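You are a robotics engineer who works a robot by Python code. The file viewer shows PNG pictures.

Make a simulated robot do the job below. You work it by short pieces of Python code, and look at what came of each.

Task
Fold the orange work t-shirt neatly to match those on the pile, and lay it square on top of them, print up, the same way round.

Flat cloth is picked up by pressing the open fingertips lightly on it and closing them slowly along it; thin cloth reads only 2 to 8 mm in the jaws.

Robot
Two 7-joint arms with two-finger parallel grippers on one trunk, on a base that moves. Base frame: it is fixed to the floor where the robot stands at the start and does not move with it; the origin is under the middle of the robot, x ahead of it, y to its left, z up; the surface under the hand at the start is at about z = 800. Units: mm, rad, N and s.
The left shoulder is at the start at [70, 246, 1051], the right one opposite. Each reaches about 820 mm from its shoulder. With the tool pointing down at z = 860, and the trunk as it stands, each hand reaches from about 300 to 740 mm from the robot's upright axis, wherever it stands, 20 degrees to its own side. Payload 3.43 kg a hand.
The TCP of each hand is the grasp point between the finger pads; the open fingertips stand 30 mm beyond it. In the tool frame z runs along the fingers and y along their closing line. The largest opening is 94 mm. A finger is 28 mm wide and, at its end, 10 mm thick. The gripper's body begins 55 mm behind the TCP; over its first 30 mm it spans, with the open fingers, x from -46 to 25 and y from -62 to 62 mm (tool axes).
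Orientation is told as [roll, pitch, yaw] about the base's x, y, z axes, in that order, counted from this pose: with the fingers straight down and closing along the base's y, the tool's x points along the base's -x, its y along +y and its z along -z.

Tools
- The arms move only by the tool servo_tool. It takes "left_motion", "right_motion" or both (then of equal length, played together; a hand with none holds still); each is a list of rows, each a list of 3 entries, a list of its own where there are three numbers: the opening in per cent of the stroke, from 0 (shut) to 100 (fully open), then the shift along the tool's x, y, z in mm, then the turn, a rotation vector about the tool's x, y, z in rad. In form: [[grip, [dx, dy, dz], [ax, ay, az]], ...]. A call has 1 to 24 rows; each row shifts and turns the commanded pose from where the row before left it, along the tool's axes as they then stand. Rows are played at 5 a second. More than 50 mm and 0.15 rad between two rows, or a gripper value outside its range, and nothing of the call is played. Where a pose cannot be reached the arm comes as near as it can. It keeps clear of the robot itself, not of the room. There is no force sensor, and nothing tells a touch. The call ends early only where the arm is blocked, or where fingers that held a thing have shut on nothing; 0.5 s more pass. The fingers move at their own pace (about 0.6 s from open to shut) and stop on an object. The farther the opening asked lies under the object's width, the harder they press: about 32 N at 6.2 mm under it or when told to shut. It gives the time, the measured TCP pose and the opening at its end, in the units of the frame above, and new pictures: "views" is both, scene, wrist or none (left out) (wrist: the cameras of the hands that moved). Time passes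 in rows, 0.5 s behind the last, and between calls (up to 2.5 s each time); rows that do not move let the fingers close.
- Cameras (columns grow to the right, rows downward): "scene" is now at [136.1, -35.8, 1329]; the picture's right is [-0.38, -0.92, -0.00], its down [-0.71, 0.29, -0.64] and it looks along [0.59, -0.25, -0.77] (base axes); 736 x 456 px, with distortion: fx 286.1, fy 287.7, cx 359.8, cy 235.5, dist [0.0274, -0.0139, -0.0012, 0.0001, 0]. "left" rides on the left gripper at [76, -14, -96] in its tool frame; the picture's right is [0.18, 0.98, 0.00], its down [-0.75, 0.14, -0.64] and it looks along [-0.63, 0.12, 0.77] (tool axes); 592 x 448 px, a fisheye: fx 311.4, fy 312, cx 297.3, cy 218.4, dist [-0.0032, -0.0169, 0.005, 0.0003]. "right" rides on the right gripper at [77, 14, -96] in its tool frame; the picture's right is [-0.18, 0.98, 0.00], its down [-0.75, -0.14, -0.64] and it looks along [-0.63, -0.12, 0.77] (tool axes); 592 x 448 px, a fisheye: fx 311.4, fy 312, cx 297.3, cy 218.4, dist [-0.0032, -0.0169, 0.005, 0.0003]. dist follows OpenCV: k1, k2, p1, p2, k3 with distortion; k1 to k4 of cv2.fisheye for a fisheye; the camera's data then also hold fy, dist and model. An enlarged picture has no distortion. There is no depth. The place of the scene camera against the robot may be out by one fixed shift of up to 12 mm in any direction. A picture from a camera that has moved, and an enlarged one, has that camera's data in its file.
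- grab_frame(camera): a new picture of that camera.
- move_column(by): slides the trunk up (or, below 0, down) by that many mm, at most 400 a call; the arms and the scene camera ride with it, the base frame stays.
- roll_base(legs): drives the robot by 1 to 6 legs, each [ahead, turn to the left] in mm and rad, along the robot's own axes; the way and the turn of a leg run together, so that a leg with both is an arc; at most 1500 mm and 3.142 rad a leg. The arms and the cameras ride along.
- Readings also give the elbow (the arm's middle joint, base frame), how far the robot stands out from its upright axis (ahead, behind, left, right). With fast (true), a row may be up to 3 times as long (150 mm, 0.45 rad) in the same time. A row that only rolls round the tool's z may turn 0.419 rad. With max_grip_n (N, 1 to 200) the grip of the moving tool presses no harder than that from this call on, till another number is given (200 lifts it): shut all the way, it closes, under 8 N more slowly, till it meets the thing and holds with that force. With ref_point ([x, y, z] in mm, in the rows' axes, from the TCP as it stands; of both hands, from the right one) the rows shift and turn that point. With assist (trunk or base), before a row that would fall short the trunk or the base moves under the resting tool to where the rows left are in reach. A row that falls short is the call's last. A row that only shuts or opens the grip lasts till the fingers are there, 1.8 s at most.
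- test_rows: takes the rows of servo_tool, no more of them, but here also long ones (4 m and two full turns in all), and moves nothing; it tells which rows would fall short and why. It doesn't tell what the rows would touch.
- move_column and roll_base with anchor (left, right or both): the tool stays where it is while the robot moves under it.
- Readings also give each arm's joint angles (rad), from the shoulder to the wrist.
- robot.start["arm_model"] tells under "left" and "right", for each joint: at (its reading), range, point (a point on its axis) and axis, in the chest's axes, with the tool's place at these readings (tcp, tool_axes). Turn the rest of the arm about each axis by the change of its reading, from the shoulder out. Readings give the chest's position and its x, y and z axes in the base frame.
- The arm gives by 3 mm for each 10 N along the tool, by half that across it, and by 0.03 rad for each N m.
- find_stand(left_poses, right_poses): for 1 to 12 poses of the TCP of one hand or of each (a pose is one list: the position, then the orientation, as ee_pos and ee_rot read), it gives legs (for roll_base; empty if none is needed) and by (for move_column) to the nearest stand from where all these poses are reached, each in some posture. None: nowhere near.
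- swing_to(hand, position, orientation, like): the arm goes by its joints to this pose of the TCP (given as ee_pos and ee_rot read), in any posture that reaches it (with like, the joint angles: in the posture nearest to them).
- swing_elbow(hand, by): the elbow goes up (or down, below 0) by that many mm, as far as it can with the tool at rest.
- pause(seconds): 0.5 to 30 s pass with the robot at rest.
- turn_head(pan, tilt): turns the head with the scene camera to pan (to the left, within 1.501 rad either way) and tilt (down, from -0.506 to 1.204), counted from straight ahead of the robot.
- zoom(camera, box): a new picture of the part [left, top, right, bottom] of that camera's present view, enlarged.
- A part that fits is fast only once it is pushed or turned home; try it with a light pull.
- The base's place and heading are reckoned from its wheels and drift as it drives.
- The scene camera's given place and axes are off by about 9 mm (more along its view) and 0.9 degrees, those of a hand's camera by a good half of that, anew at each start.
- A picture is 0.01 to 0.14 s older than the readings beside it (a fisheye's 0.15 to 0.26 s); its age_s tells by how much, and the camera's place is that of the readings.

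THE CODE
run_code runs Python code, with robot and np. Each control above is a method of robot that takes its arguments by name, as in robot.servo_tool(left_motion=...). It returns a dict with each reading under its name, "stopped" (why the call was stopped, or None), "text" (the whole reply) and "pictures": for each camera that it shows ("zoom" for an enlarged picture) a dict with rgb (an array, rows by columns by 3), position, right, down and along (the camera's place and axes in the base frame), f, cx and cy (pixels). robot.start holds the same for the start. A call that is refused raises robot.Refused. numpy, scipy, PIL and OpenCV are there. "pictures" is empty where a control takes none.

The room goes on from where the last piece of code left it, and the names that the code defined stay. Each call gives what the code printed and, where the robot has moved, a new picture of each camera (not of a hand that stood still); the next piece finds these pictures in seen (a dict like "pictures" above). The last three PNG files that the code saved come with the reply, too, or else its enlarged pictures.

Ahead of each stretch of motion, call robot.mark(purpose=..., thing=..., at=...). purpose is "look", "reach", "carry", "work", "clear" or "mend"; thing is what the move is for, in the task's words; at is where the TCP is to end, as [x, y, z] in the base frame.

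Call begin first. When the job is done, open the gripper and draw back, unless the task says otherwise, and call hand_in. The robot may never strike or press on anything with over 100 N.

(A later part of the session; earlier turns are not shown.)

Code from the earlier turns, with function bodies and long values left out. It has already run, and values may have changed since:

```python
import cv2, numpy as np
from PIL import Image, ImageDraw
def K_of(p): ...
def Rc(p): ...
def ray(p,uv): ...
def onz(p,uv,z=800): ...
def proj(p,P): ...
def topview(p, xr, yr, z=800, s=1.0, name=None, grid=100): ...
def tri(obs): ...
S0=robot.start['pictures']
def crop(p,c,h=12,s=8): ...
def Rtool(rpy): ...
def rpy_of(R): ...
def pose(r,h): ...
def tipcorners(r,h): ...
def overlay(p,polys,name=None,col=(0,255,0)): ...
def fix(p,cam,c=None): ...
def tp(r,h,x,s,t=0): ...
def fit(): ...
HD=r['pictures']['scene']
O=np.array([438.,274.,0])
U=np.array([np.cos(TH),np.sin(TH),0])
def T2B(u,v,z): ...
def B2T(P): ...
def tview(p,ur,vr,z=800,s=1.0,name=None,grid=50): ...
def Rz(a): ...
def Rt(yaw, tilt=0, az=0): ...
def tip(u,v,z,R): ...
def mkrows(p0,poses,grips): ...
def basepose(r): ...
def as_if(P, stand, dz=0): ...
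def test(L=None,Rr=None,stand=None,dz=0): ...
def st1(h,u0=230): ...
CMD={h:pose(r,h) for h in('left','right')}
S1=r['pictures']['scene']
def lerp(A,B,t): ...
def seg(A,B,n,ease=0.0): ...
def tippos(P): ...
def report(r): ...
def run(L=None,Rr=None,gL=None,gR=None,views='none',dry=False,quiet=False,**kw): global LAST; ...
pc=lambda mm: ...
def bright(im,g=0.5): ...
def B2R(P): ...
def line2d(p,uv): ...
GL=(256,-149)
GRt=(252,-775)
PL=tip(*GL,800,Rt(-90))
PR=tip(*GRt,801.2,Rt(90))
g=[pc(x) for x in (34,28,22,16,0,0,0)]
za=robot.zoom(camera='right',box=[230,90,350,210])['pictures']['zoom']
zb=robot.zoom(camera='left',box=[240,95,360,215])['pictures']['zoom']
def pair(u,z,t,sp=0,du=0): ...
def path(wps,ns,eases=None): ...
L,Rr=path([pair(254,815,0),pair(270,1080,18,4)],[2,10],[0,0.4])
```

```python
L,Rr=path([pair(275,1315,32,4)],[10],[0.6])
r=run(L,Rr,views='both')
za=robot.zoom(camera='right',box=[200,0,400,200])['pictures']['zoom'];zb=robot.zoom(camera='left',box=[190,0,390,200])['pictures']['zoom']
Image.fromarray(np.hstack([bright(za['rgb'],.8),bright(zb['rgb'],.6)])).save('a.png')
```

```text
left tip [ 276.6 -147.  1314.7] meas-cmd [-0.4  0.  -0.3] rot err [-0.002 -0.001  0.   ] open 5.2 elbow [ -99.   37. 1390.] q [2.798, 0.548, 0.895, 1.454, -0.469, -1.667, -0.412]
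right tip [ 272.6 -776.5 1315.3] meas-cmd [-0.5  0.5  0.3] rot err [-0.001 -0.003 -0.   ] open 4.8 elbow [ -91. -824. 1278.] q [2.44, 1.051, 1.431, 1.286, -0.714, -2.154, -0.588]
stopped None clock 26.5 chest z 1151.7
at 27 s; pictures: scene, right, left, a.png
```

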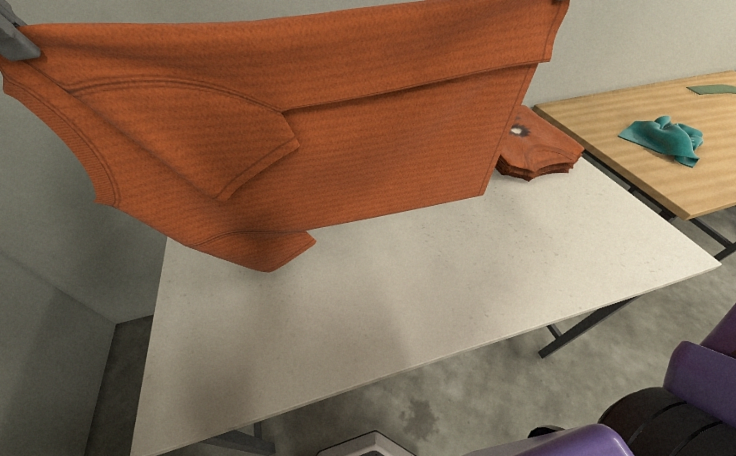

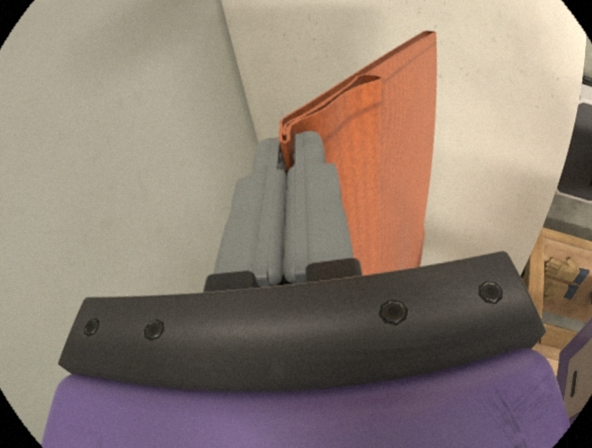

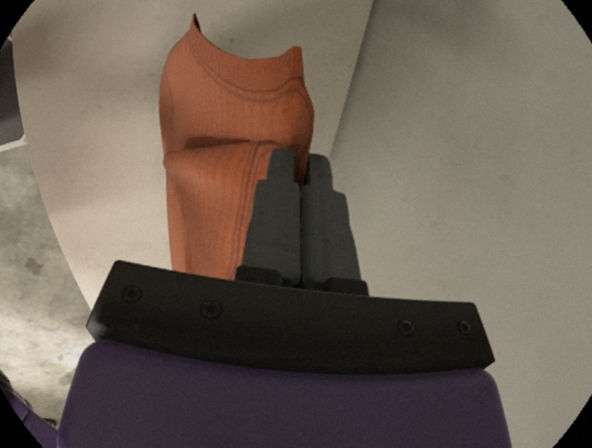

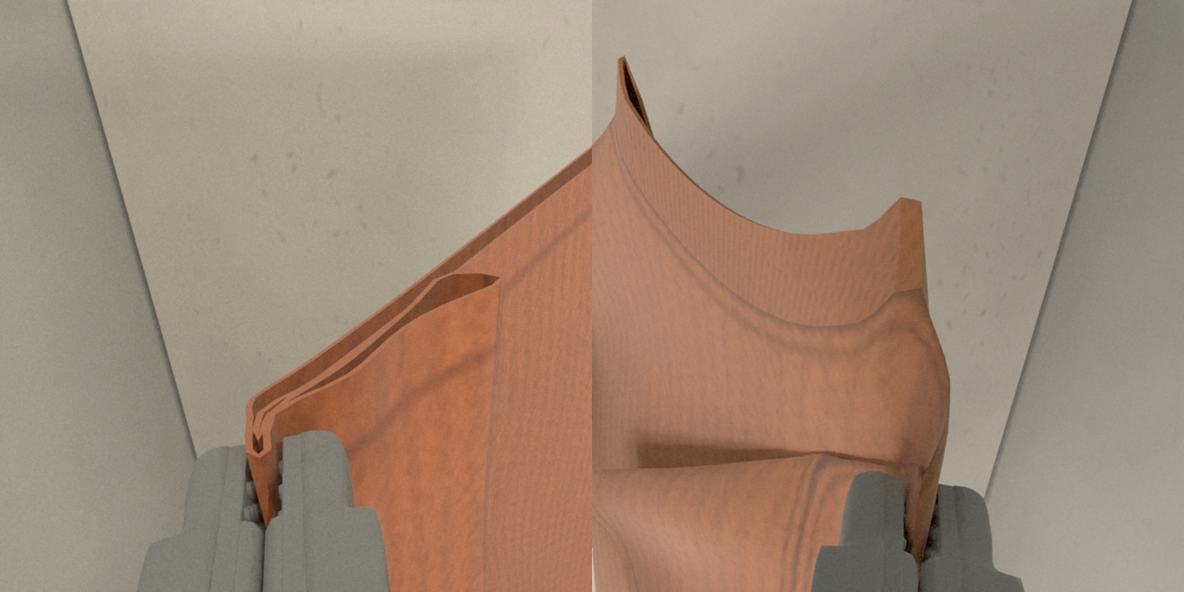

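```python
def onu(p,uv,u):
    v=ray(p,uv); o=np.array(p['position'],float); t=(u-(o-O)@U)/(v@U); return B2T(o+v*t[:,None])
R3=r; s=fix(seen['scene'],'scene'); rr=fix(seen['right'],'right')
X,e=tri([(s,(485,194)),(rr,(435,32))]);print('far hem corner',B2T(X).round(),e)
X,e=tri([(s,(551,60)),(rr,(380,79))]);print('near hem corner',B2T(X).round(),e)
X,e=tri([(s,(97,203)),(fix(seen['left'],'left'),(194,13))]);print('far collar',B2T(X).round(),e)
for u in (250,275,300): print(u,onu(s,[(270,272),(316,241),(306,231),(224,200),(300,146),(281,110),(400,211),(400,7)],u).round().tolist())
za=robot.zoom(camera='scene',box=[60,60,400,300])
```

```text
far hem corner [ 267. -787.  956.] [3.4645439352510436, 3.4645439352509855]
near hem corner [ 258. -793. 1236.] [1.8817649961962364, 1.8817649961963145]
far collar [ 275.  -91. 1121.] [0.08645989309355338, 0.08645989309348359]
250 [[250.0, -276.0, 885.0], [250.0, -386.0, 951.0], [250.0, -371.0, 988.0], [250.0, -260.0, 1102.0], [250.0, -391.0, 1172.0], [250.0, -376.0, 1228.0], [250.0, -569.0, 982.0], [250.0, -532.0, 1322.0]]
275 [[275.0, -270.0, 850.0], [275.0, -387.0, 920.0], [275.0, -371.0, 960.0], [275.0, -252.0, 1081.0], [275.0, -393.0, 1156.0], [275.0, -377.0, 1215.0], [275.0, -582.0, 953.0], [275.0, -543.0, 1316.0]]
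300 [[300.0, -264.0, 815.0], [300.0, -388.0, 890.0], [300.0, -371.0, 931.0], [300.0, -245.0, 1061.0], [300.0, -394.0, 1140.0], [300.0, -377.0, 1203.0], [300.0, -595.0, 925.0], [300.0, -554.0, 1310.0]]
at 27 s; pictures: 048_zoom.png
```

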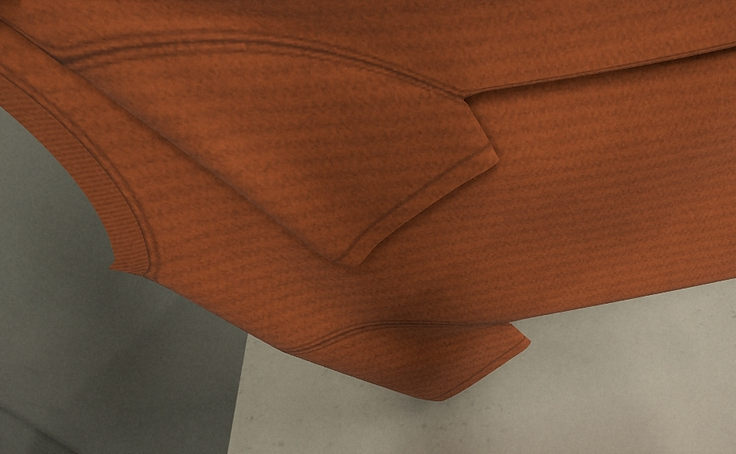

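```python
L,Rr=path([pair(535,1058,52,4)],[16],[0.4])
L2,R2_=seg(L[-1],pair(270,815,50,4)[0],4),seg(Rr[-1],pair(270,815,50,4)[1],4)
run(L+L2,Rr+R2_,dry=True)
robot.mark(purpose='work',thing='orange t-shirt: lay far side under',at=L[-1][0].tolist())
r=run(L,Rr,views='both')
s=fix(r['pictures']['scene'],'scene')
tview(s,(100,650),(-900,-20),803,1.2,'c.png')
```

```text
left_motion 20 max step 89.6 0.027
right_motion 20 max step 89.6 0.027
every row is in reach
left tip [ 536.7 -147.5 1058.8] meas-cmd [-0.2 -0.5  0.9] rot err [-0.001  0.004 -0.002] open 5.0 elbow [  57.  -24. 1257.] q [2.028, 0.321, 0.796, 1.037, -1.363, -0.672, -0.522]
right tip [ 532.6 -776.  1058.3] meas-cmd [-0.4  0.9  0.2] rot err [ 0.003 -0.004 -0.001] open 4.8 elbow [  24. -767. 1176.] q [1.695, 0.768, 1.461, 0.831, -1.349, -0.82, -1.258]
stopped None clock 31.2 chest z 1151.1
at 32 s; pictures: scene, right, left, c.png
```

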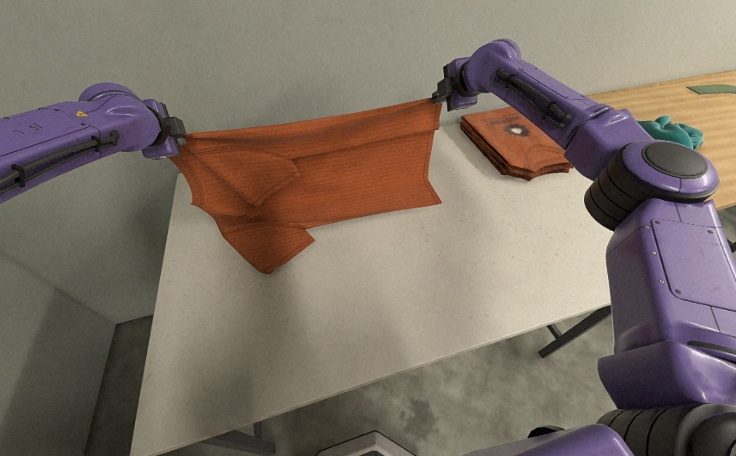

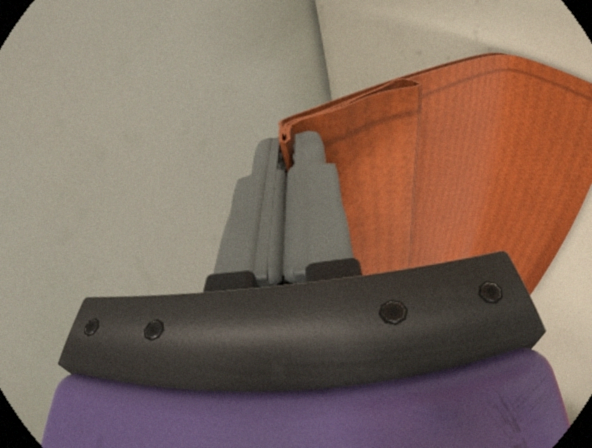

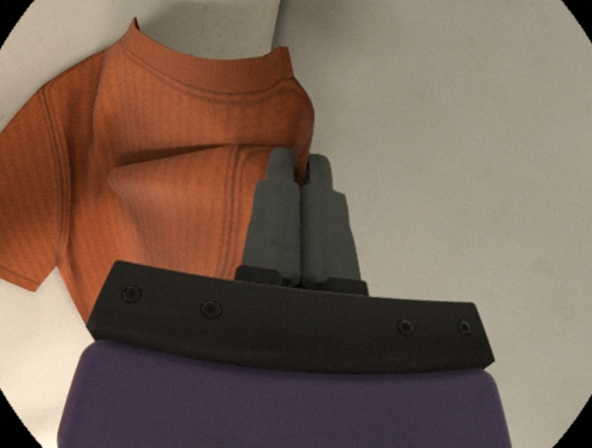

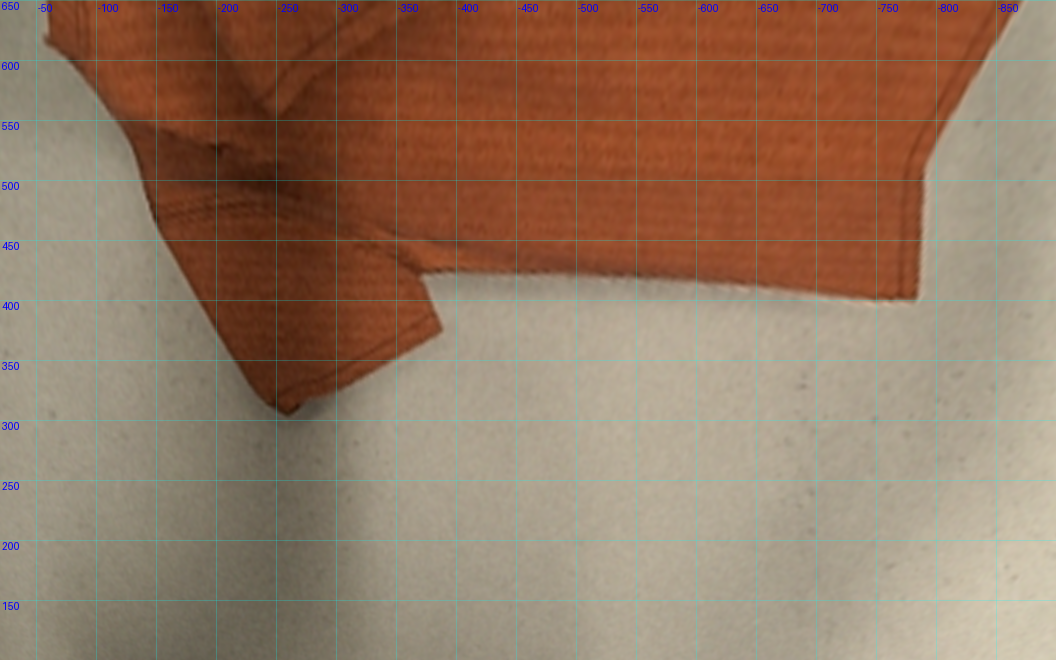

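```python
za=robot.zoom(camera='scene',box=[180,160,350,290])['pictures']['zoom']
zb=robot.zoom(camera='left',box=[0,20,230,340])['pictures']['zoom']
zc=robot.zoom(camera='right',box=[360,20,592,300])['pictures']['zoom']
Image.fromarray(bright(za['rgb'],.7)).save('a.png');Image.fromarray(np.hstack([bright(zb['rgb'],.7),bright(zc['rgb'],.8)])).save('b.png')
sl=fix(seen['left'],'left'); s=fix(seen['scene'],'scene')
for n,a_,b_ in [('armpit',(305,228),(58,265)),('slv lo',(315,240),(35,291)),('collar',(191,203),(135,17))]:
    X,e=tri([(s,a_),(sl,b_)]);print(n,B2T(X).round(),np.round(e,1))
```

```text
armpit [ 429. -371.  799.] [0.5 0.5]
slv lo [ 379. -390.  798.] [0.2 0.2]
collar [546. -92. 868.] [0.5 0.5]
at 33 s; pictures: a.png, b.png
```

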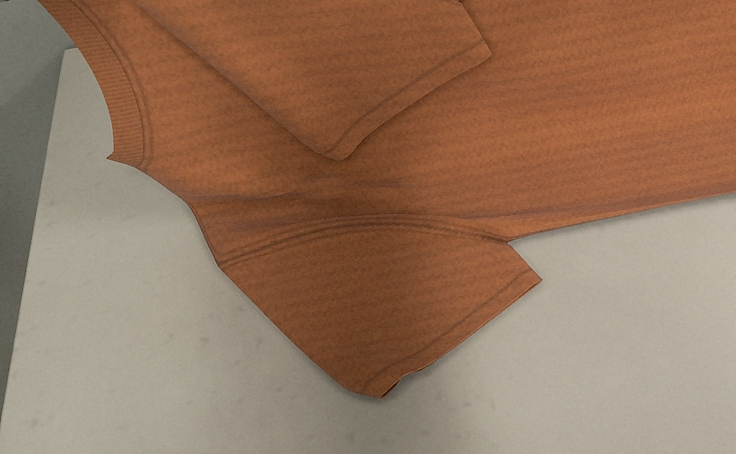

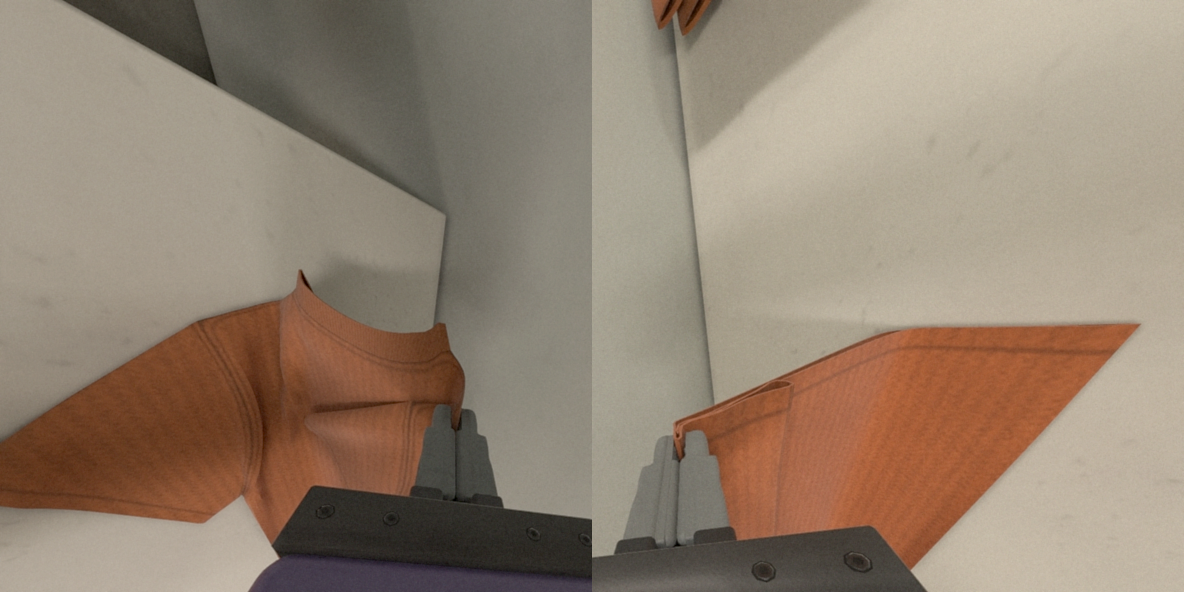

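```python
def pair2(u,z,t,psi,dv,half=315.):
    a=np.radians(psi); c=np.array([u,-462+dv]); d=np.array([-np.sin(a),np.cos(a)])
    l=c+half*d; q=c-half*d
    return tip(l[0],l[1],z,Rt(-90+psi,t,psi)),tip(q[0],q[1],z,Rt(90+psi,t,psi))
L,Rr=path([pair2(520,1048,52,-1.2,0.5),pair2(482,1020,52,-2.6,3),pair2(340,886,50,-2.8,10),pair2(323,870,50,-2.8,11)],[2,3,9,2])
run(L,Rr,dry=True)
robot.mark(purpose='work',thing='orange t-shirt: fold body over both sides',at=pair2(265,815,50,-2.8,13)[0][0].tolist())
r=run(L,Rr,views='both')
s=fix(r['pictures']['scene'],'scene')
tview(s,(100,650),(-900,-20),808,1.2,'c.png')
```

```text
left_motion 16 max step 21.5 0.01
right_motion 16 max step 21.7 0.01
every row is in reach
left tip [ 338.8 -137.   870.6] meas-cmd [ 0.4 -0.7  0.6] rot err [-0.003 -0.001  0.003] open 5.0 elbow [  16.   83. 1221.] q [1.983, 0.723, 0.66, 1.951, -2.47, -0.885, 0.562]
right tip [ 307.5 -764.2  870.9] meas-cmd [-0.2  1.3  0.8] rot err [ 0.002 -0.004  0.004] open 4.8 elbow [-150. -873. 1139.] q [1.55, 1.478, 1.189, 1.925, -2.386, -0.63, -0.304]
stopped None clock 36.5 chest z 1151.1
at 37 s; pictures: scene, right, left, c.png
```

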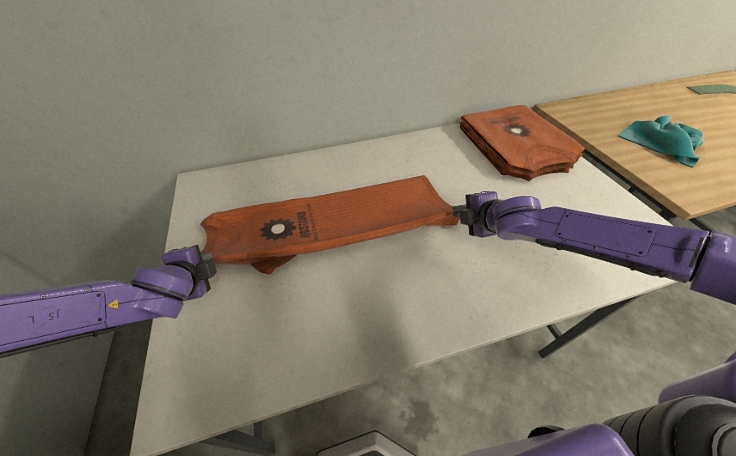

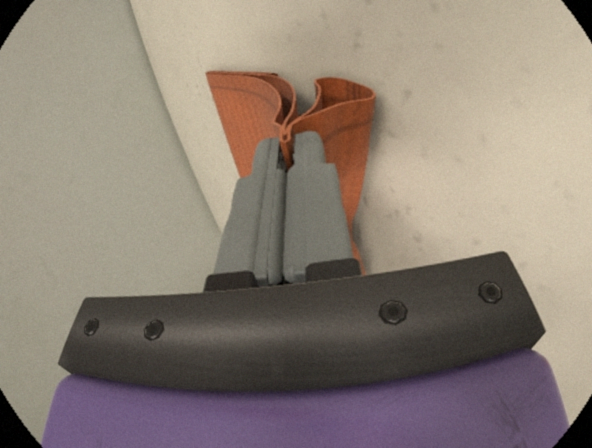

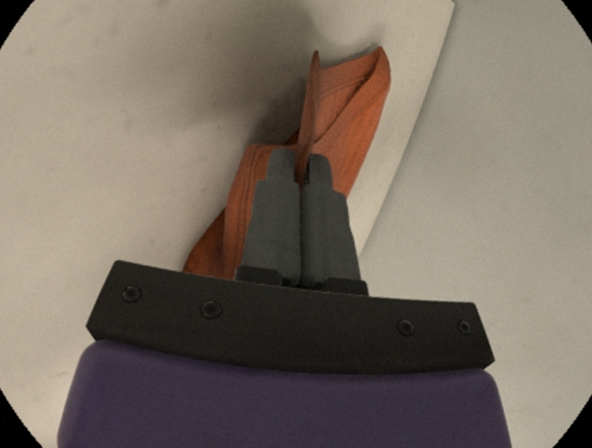

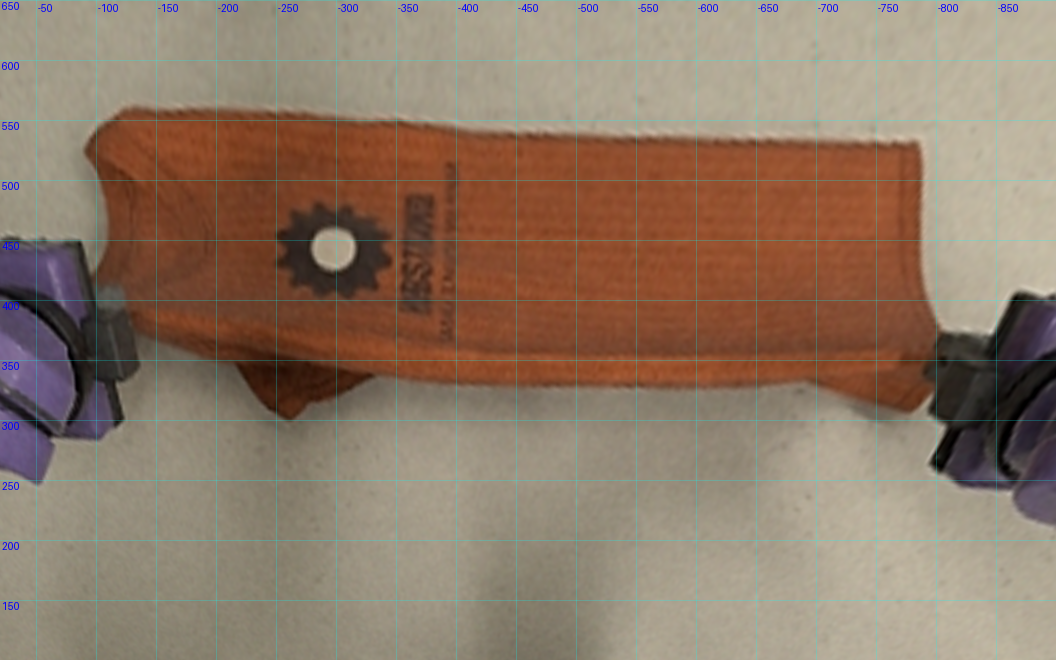

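```python
za=robot.zoom(camera='right',box=[190,30,400,240])['pictures']['zoom'];zb=robot.zoom(camera='left',box=[190,20,410,240])['pictures']['zoom']
Image.fromarray(np.hstack([bright(za['rgb'],.8),bright(zb['rgb'],.55)])).save('a.png')
zc=robot.zoom(camera='scene',box=[180,150,480,300])['pictures']['zoom']
Image.fromarray(bright(zc['rgb'],.7)).resize((1472,zc['rgb'].shape[0]*2),Image.LANCZOS).save('b.png')
rr=fix(seen['right'],'right')
print(B2T(onz(rr,[(207,72),(277,74),(318,80),(374,95)],804)).round())
```

```text
[[ 535. -787.  804.]
 [ 403. -783.  804.]
 [ 358. -780.  804.]
 [ 314. -774.  804.]]
at 37 s; pictures: a.png, b.png
```

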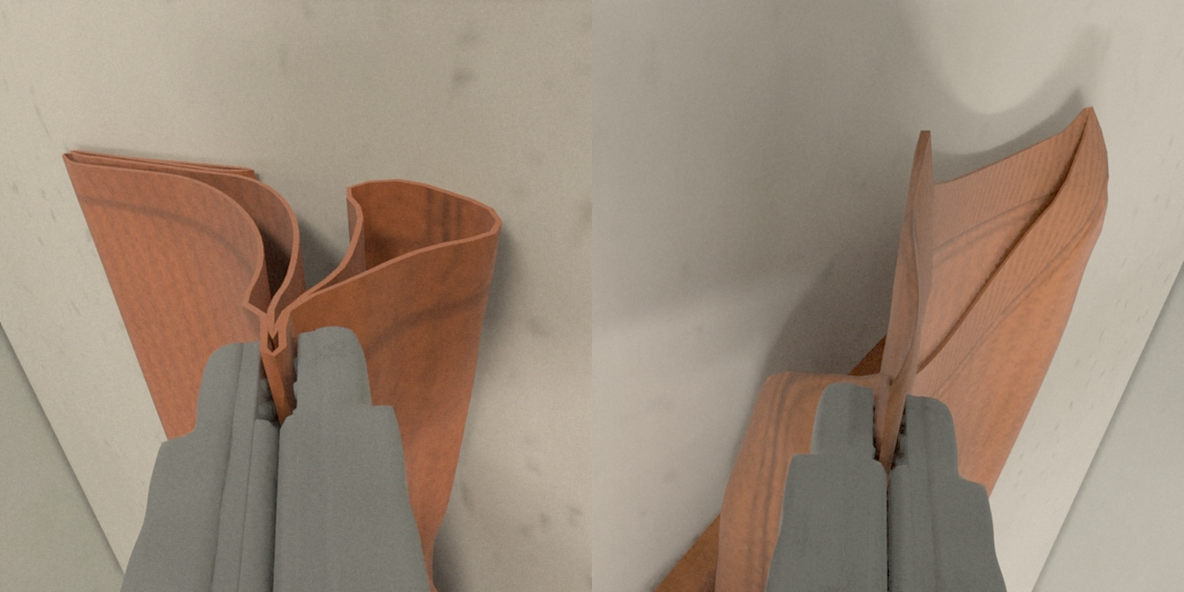

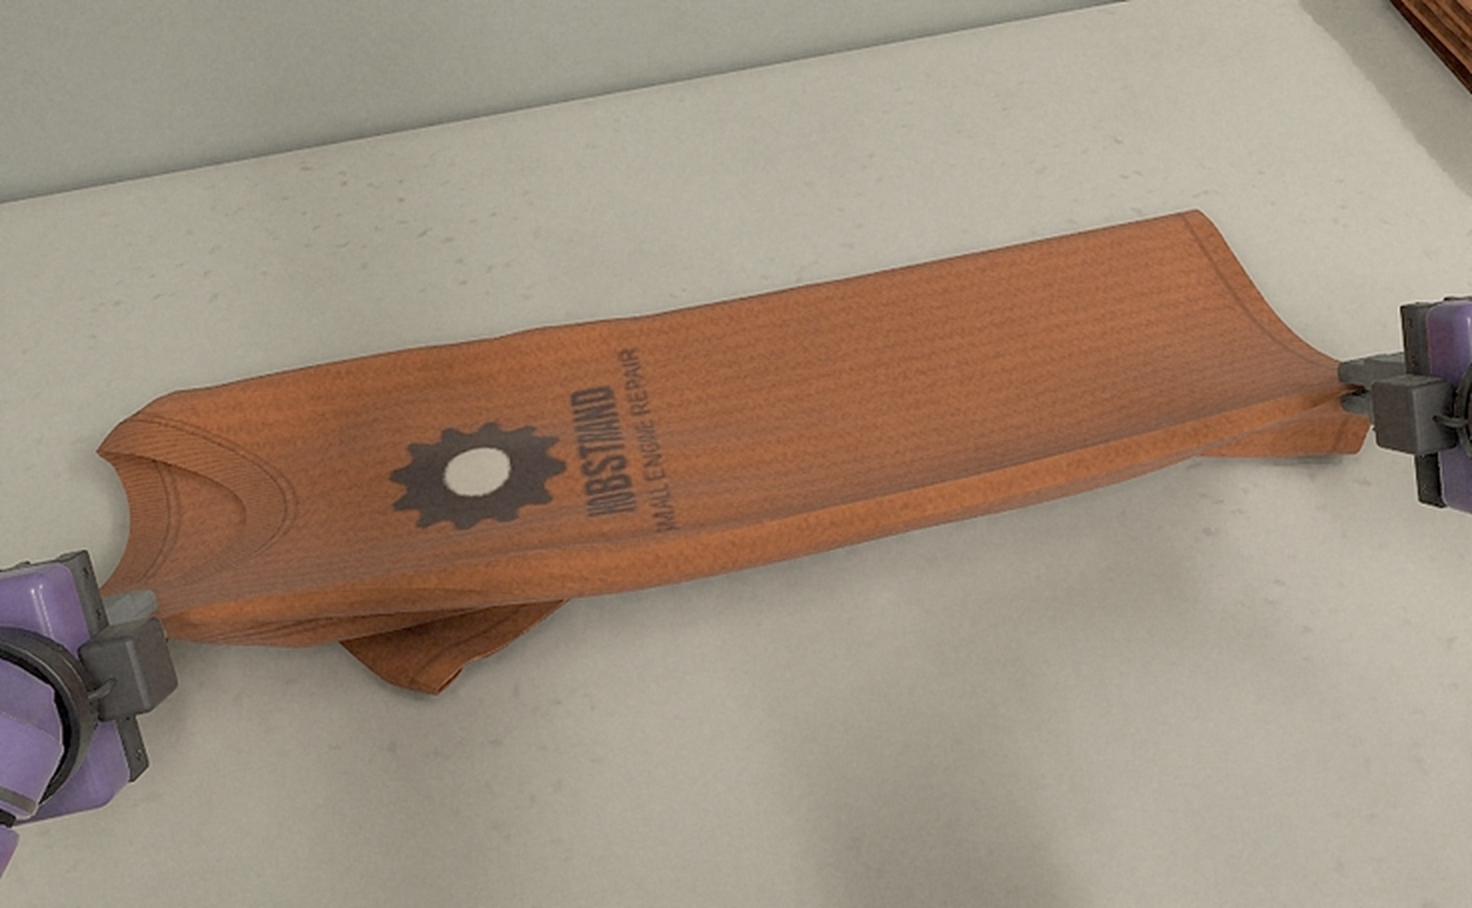

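```python
L,Rr=path([pair2(296,860,50,-2.8,12),pair2(272,842,48,-2.8,13)],[3,4])
r=run(L,Rr,views='both')
s=fix(r['pictures']['scene'],'scene')
tview(s,(100,650),(-900,-20),808,1.2,'c.png')
za=robot.zoom(camera='right',box=[190,30,400,240])['pictures']['zoom'];zb=robot.zoom(camera='left',box=[190,20,410,240])['pictures']['zoom']
Image.fromarray(np.hstack([bright(za['rgb'],.8),bright(zb['rgb'],.55)])).save('a.png')
```

```text
left tip [ 288.2 -134.7  841.5] meas-cmd [ 0.7 -0.3 -0.6] rot err [-0.006 -0.004  0.002] open 5.0 elbow [   6.   99. 1207.] q [1.943, 0.792, 0.63, 2.086, -2.55, -0.99, 0.653]
right tip [ 256.3 -762.4  842.1] meas-cmd [-0.3  1.1  0.1] rot err [ 0.002 -0.001  0.006] open 4.8 elbow [-183. -877. 1137.] q [1.511, 1.588, 1.134, 2.047, -2.51, -0.63, -0.234]
stopped None clock 39.0 chest z 1151.1
at 39 s; pictures: scene, right, left, c.png, a.png
```

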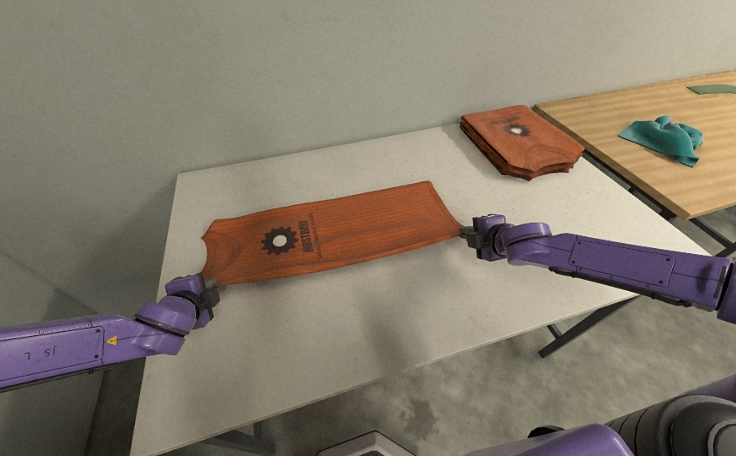

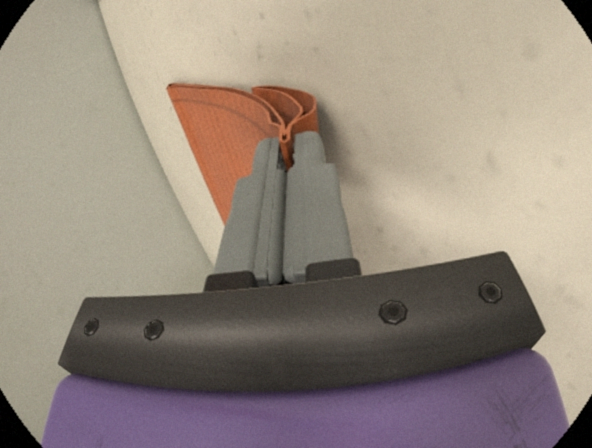

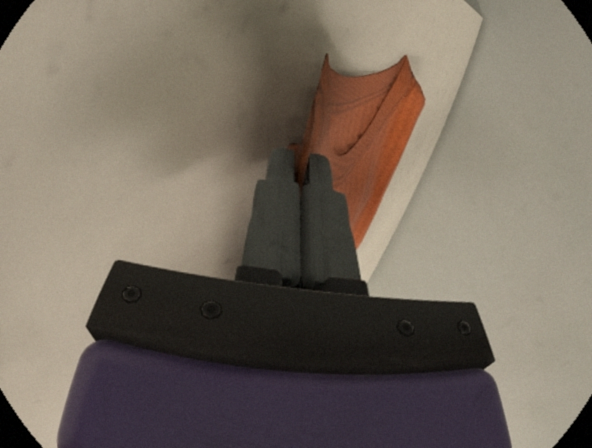

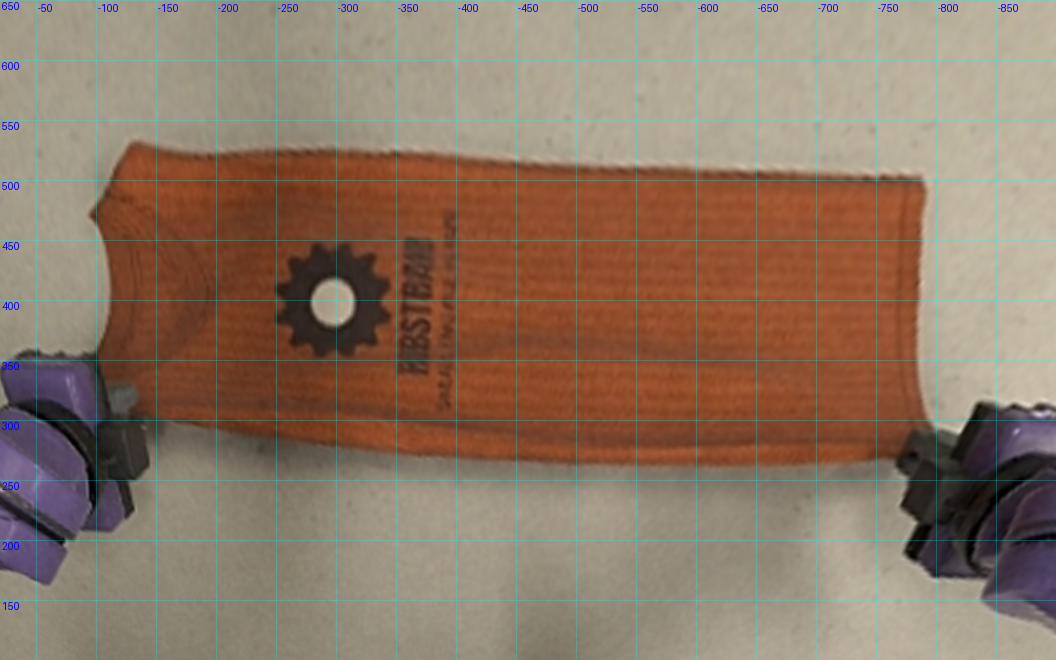

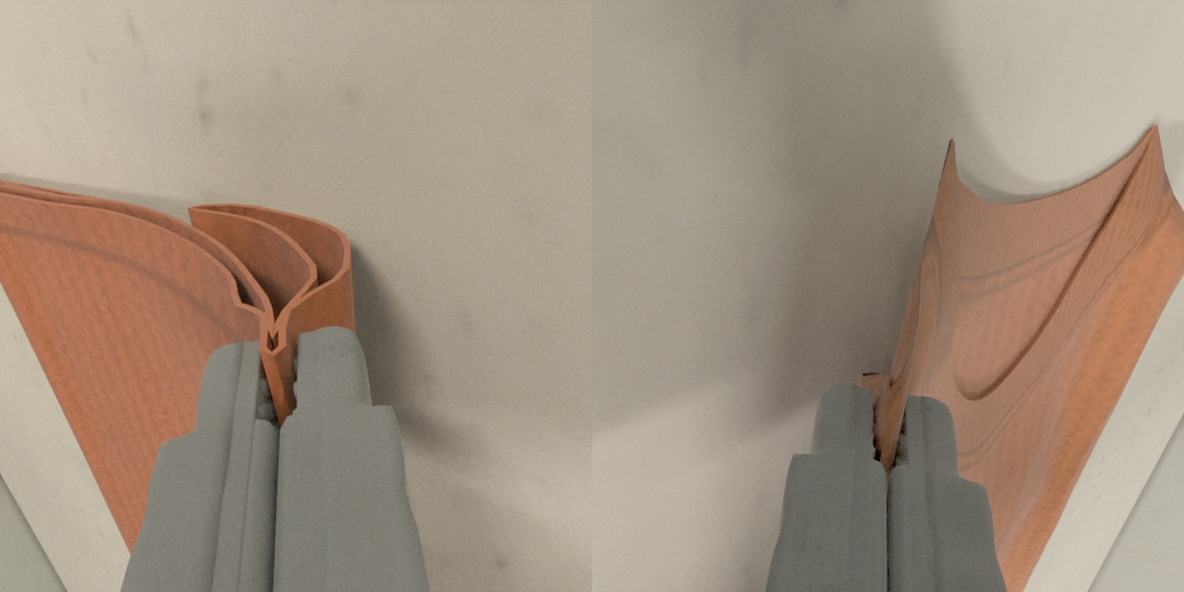

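```python
A=pair2(255,817,46,-2.8,14)
L,Rr=path([A],[4],[0.7])
r=run(L,Rr)
robot.mark(purpose='clear',thing='orange t-shirt',at=pair2(205,900,35,-2.8,14)[0][0].tolist())
L,Rr=path([A,pair2(222,848,46,-2.8,14),pair2(205,900,35,-2.8,14)],[1,4,3])
g=[pc(22)]*5+[pc(35),pc(50),pc(60)]
run(L,Rr,g,g,dry=True)
r=run(L,Rr,g,g,views='both')
s=fix(r['pictures']['scene'],'scene')
tview(s,(100,650),(-900,-20),808,1.2,'c.png')
zc=robot.zoom(camera='scene',box=[180,160,490,310])['pictures']['zoom']
Image.fromarray(bright(zc['rgb'],.7)).resize((1472,zc['rgb'].shape[0]*2),Image.LANCZOS).save('b.png')
```

```text
left tip [ 271.3 -133.3  817.3] meas-cmd [ 0.8 -0.   0.2] rot err [ 0.002 -0.006  0.001] open 5.0 elbow [  10.   98. 1197.] q [1.895, 0.785, 0.616, 2.093, -2.571, -1.009, 0.679]
right tip [ 240.2 -761.3  817.8] meas-cmd [0.5 1.3 0.7] rot err [ 0.001 -0.005  0.002] open 4.8 elbow [-184. -877. 1136.] q [1.485, 1.588, 1.093, 2.051, -2.581, -0.621, -0.173]
stopped None clock 40.5 chest z 1151.1
left_motion 8 max step 19.0 0.064
right_motion 8 max step 19.0 0.064
every row is in reach
left tip [ 220.9 -133.8  900.2] meas-cmd [ 0.4 -0.5  0.1] rot err [ 0.001 -0.003  0.   ] open 59.6 elbow [ -39.  116. 1269.] q [2.318, 0.86, 0.534, 2.311, -1.991, -0.976, 0.309]
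right tip [ 189.1 -761.7  900.5] meas-cmd [-0.6  1.   0.4] rot err [-0.003 -0.005 -0.   ] open 60.4 elbow [-244. -875. 1147.] q [1.541, 1.808, 1.361, 2.258, -1.827, -1.014, -0.616]
stopped None clock 43.0 chest z 1151.8
at 43 s; pictures: scene, right, left, c.png, b.png
```

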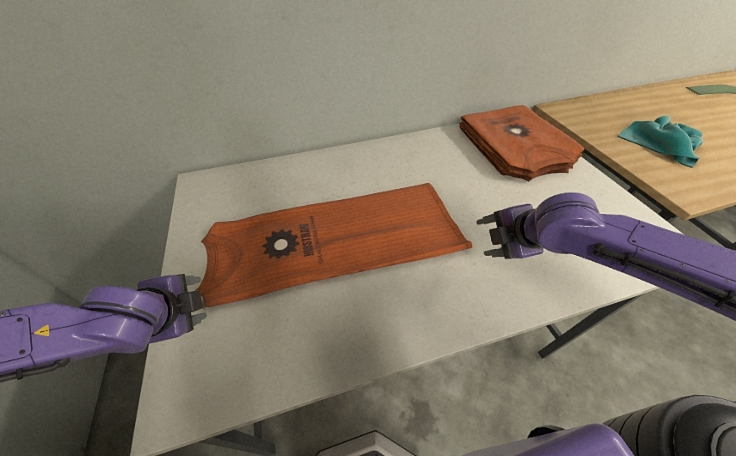

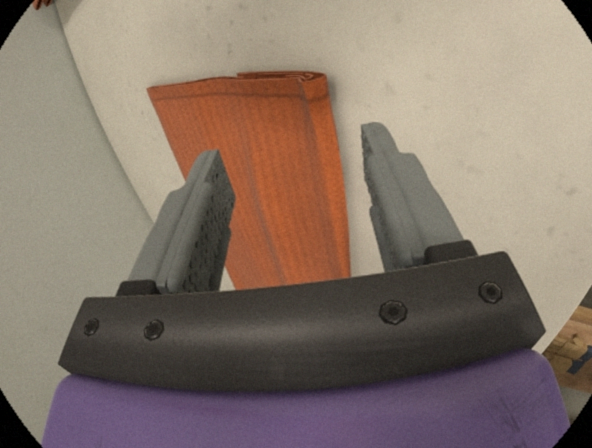

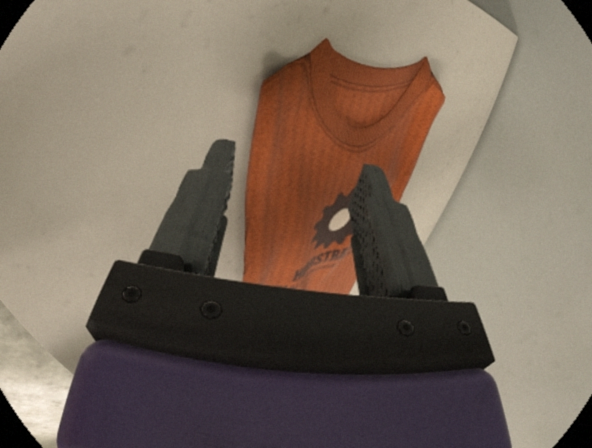

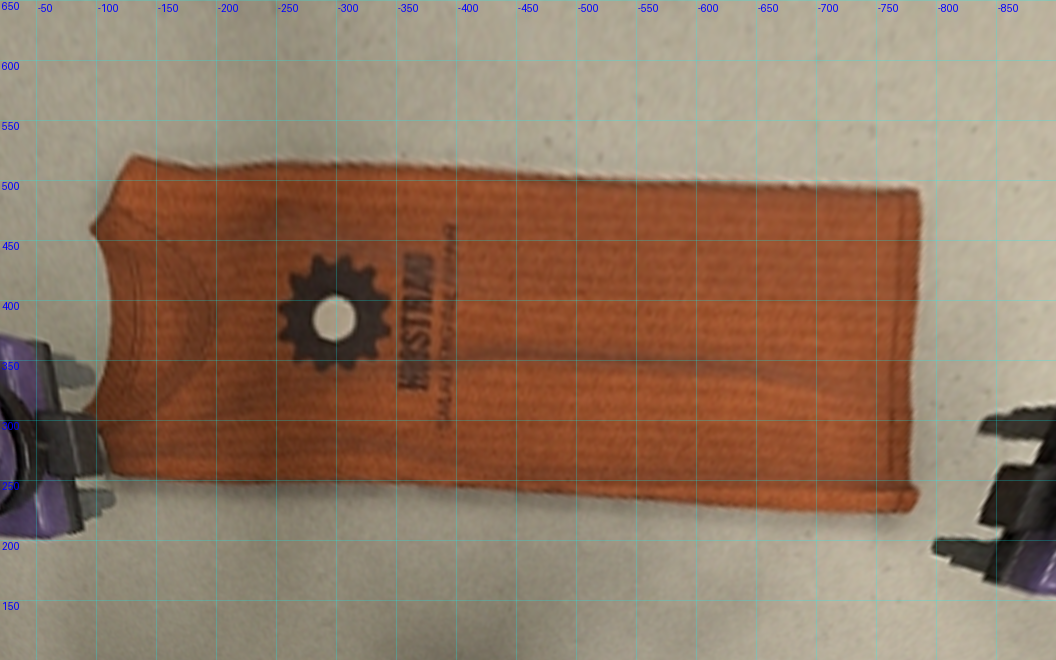

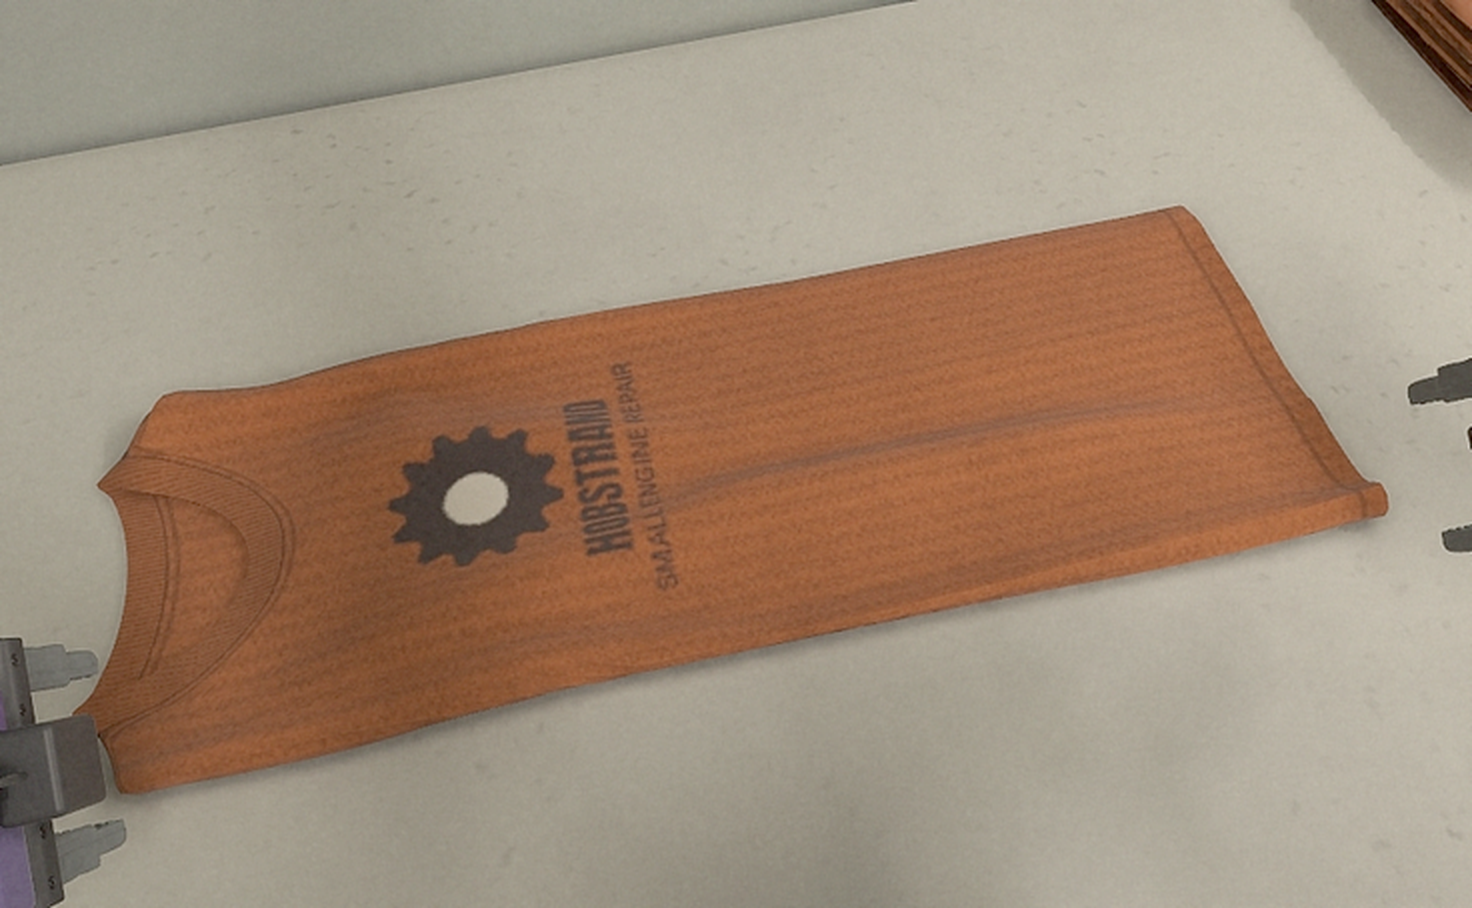

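```python
za=robot.zoom(camera='right',box=[135,40,355,150])['pictures']['zoom'];zb=robot.zoom(camera='left',box=[230,20,460,200])['pictures']['zoom']
zd=robot.zoom(camera='right',box=[230,45,340,110])['pictures']['zoom']
Image.fromarray(np.vstack([bright(za['rgb'],.8),bright(zd['rgb'],.8),bright(zb['rgb'],.55)])).save('a.png')
A=tview(fix(seen['left'],'left'),(180,580),(-480,-50),808,1.6); B=tview(fix(seen['right'],'right'),(180,580),(-850,-450),808,1.6)
Image.fromarray(bright(np.hstack([A,B]),.7)).save('c.png')
S4=dict(seen)
```

```text
at 43 s; pictures: a.png, c.png
```

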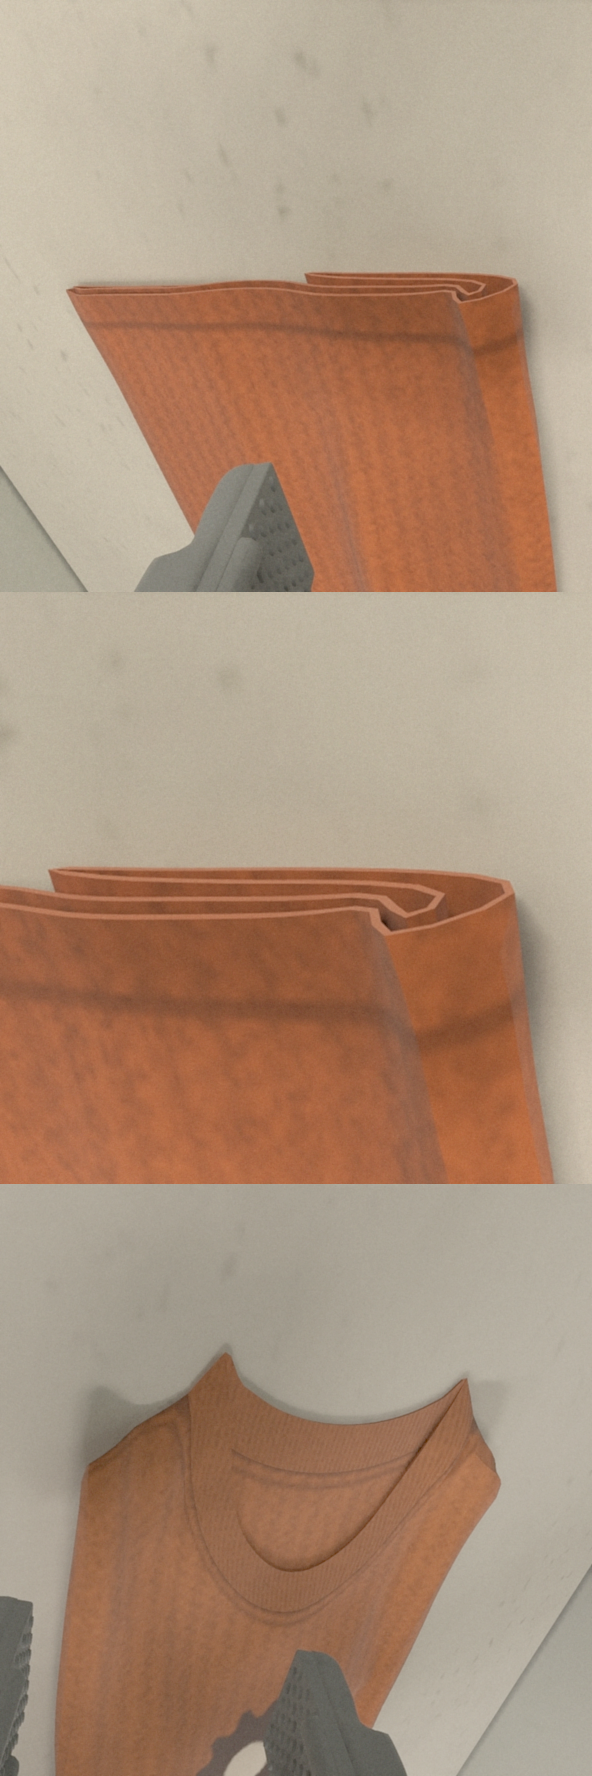

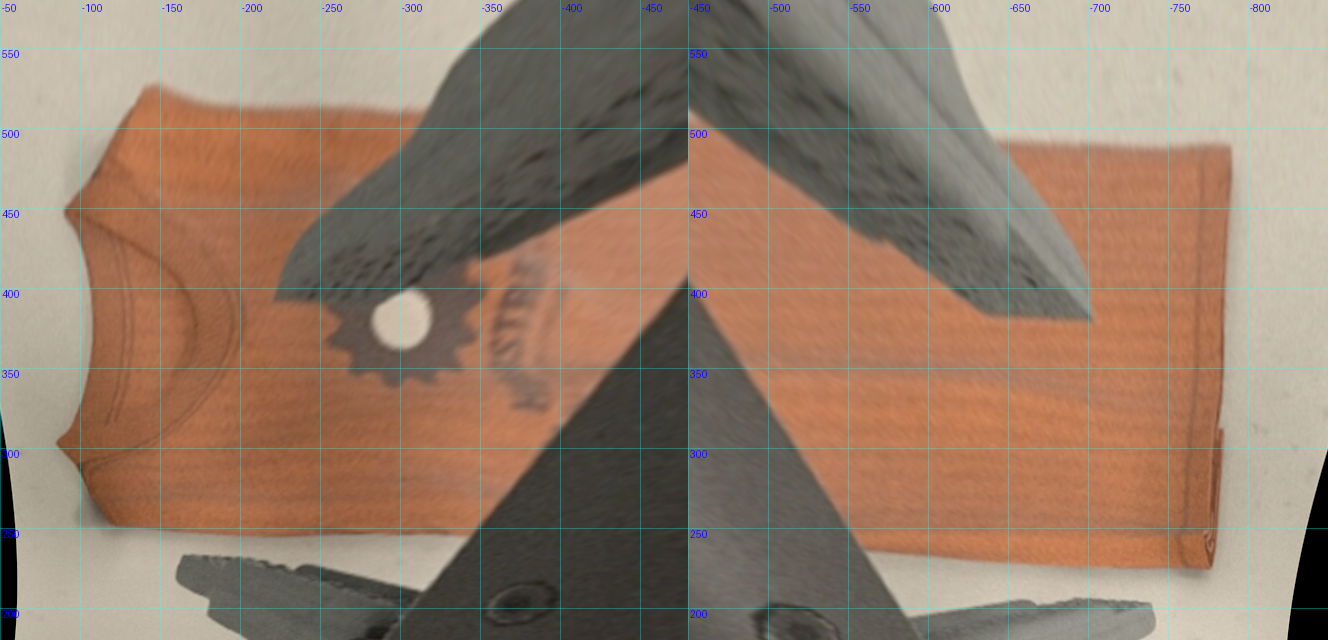

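```python
s0=fix(S0['scene'],'scene'); h=fix(HD,'scene'); s1=fix(S1,'scene')
print('foot',B2T(onz(s0,[(555,343),(562,345)],0)).round().tolist(),B2T(onz(h,[(581,279),(586,283)],0)).round().tolist(),B2T(onz(s1,[(538,353),(544,358)],0)).round().tolist())
print('table corner',B2T(onz(s1,[(721,265),(687,218)],800)).round().tolist())
PSI=-2
def pk(z,t=0): return tip(483,-457,z,Rt(-180+PSI)),tip(265,-450,z,Rt(PSI))
def lay(u,z,t,vc=-1168,half=109,tl=None):
    return tip(u,vc+half,z,Rt(-90,t)),tip(u,vc-half,z,Rt(90,t))
W=[pk(870),pk(803),pk(1000),pk(1200)]
t=test([w[0] for w in W],[w[1] for w in W],stand=(-197,-365,-35))
for stand in [(-25,-985,-7),(-50,-985,-7),(-25,-1010,-6)]:
  for tl in (25,35,45):
    W=[lay(400,1200,15),lay(570,1030,tl),lay(738,870,tl)]
    print(stand,tl); t=test([w[0] for w in W],[w[1] for w in W],stand=stand)
```

```text
foot [[36.0, -1293.0, 0.0], [22.0, -1318.0, 0.0]] [[45.0, -1299.0, 0.0], [28.0, -1317.0, 0.0]] [[49.0, -1289.0, 0.0], [22.0, -1300.0, 0.0]]
table corner [[-8.0, -1342.0, 800.0], [136.0, -1412.0, 800.0]]
right hand would fall short: row 4 (row 4: the arm would meet the robot's body; short by 106.0 mm and 0.0 rad; no clear posture reaches the last pose from here; it does with the tool turned by [0.489, -0.209, 0.0] rad about the base axes; with assist the robot looks for a place from which the rows are in reach)
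(-25, -985, -7) 25
left hand would fall short: row 3 (row 3: the arm is stretched; short by 41.0 mm and 0.0 rad; no clear posture reaches the last pose from here; it does with the base 100.0 mm ahead and 0.0 to the left; with assist the robot looks for a place from which the rows are in reach)
right hand would fall short: row 3 (row 3: the arm is stretched; short by 14.0 mm and 0.0 rad; no clear posture reaches the last pose from here; it does with the base 100.0 mm ahead and 0.0 to the left; it does with the tool turned by [-0.035, -0.524, 0.0] rad about the base axes; with assist the robot looks for a place from which the rows are in reach)
(-25, -985, -7) 35
left hand would fall short: row 3 (row 3: the arm is stretched; short by 4.0 mm and 0.0 rad; the last pose is in reach with the trunk moved by -50.0 mm; with assist the robot looks for a place from which the rows are in reach)
(-25, -985, -7) 45
every row is in reach
(-50, -985, -7) 25
left hand would fall short: row 3 (row 3: the arm is stretched; short by 73.0 mm and 0.0 rad; no clear posture reaches the last pose from here; it does with the base 200.0 mm ahead and 0.0 to the left; with assist the robot looks for a place from which the rows are in reach)
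right hand would fall short: row 3 (row 3: the arm is stretched; short by 45.0 mm and 0.0 rad; no clear posture reaches the last pose from here; it does with the base 100.0 mm ahead and 0.0 to the left; with assist the robot looks for a place from which the rows are in reach)
(-50, -985, -7) 35
left hand would fall short: row 3 (row 3: the arm is stretched; short by 34.0 mm and 0.0 rad; no clear posture reaches the last pose from here; it does with the base 100.0 mm ahead and 0.0 to the left; with assist the robot looks for a place from which the rows are in reach)
right hand would fall short: row 3 (row 3: the arm is stretched; short by 6.0 mm and 0.0 rad; the last pose is in reach with the trunk moved by -50.0 mm; with assist the robot looks for a place from which the rows are in reach)
(-50, -985, -7) 45
left hand would fall short: row 3 (row 3: the arm is stretched; short by 6.0 mm and 0.0 rad; the last pose is in reach with the trunk moved by -50.0 mm; with assist the robot looks for a place from which the rows are in reach)
(-25, -1010, -6) 25
left hand would fall short: row 3 (row 3: the arm is stretched; short by 31.0 mm and 0.0 rad; no clear posture reaches the last pose from here; it does with the base 100.0 mm ahead and 0.0 to the left; with assist the robot looks for a place from which the rows are in reach)
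right hand would fall short: row 3 (row 3: the arm is stretched; short by 7.0 mm and 0.0 rad; the last pose is in reach with the trunk moved by -50.0 mm; with assist the robot looks for a place from which the rows are in reach)
(-25, -1010, -6) 35
every row is in reach
(-25, -1010, -6) 45
every row is in reach
at 43 s; pictures: scene
```

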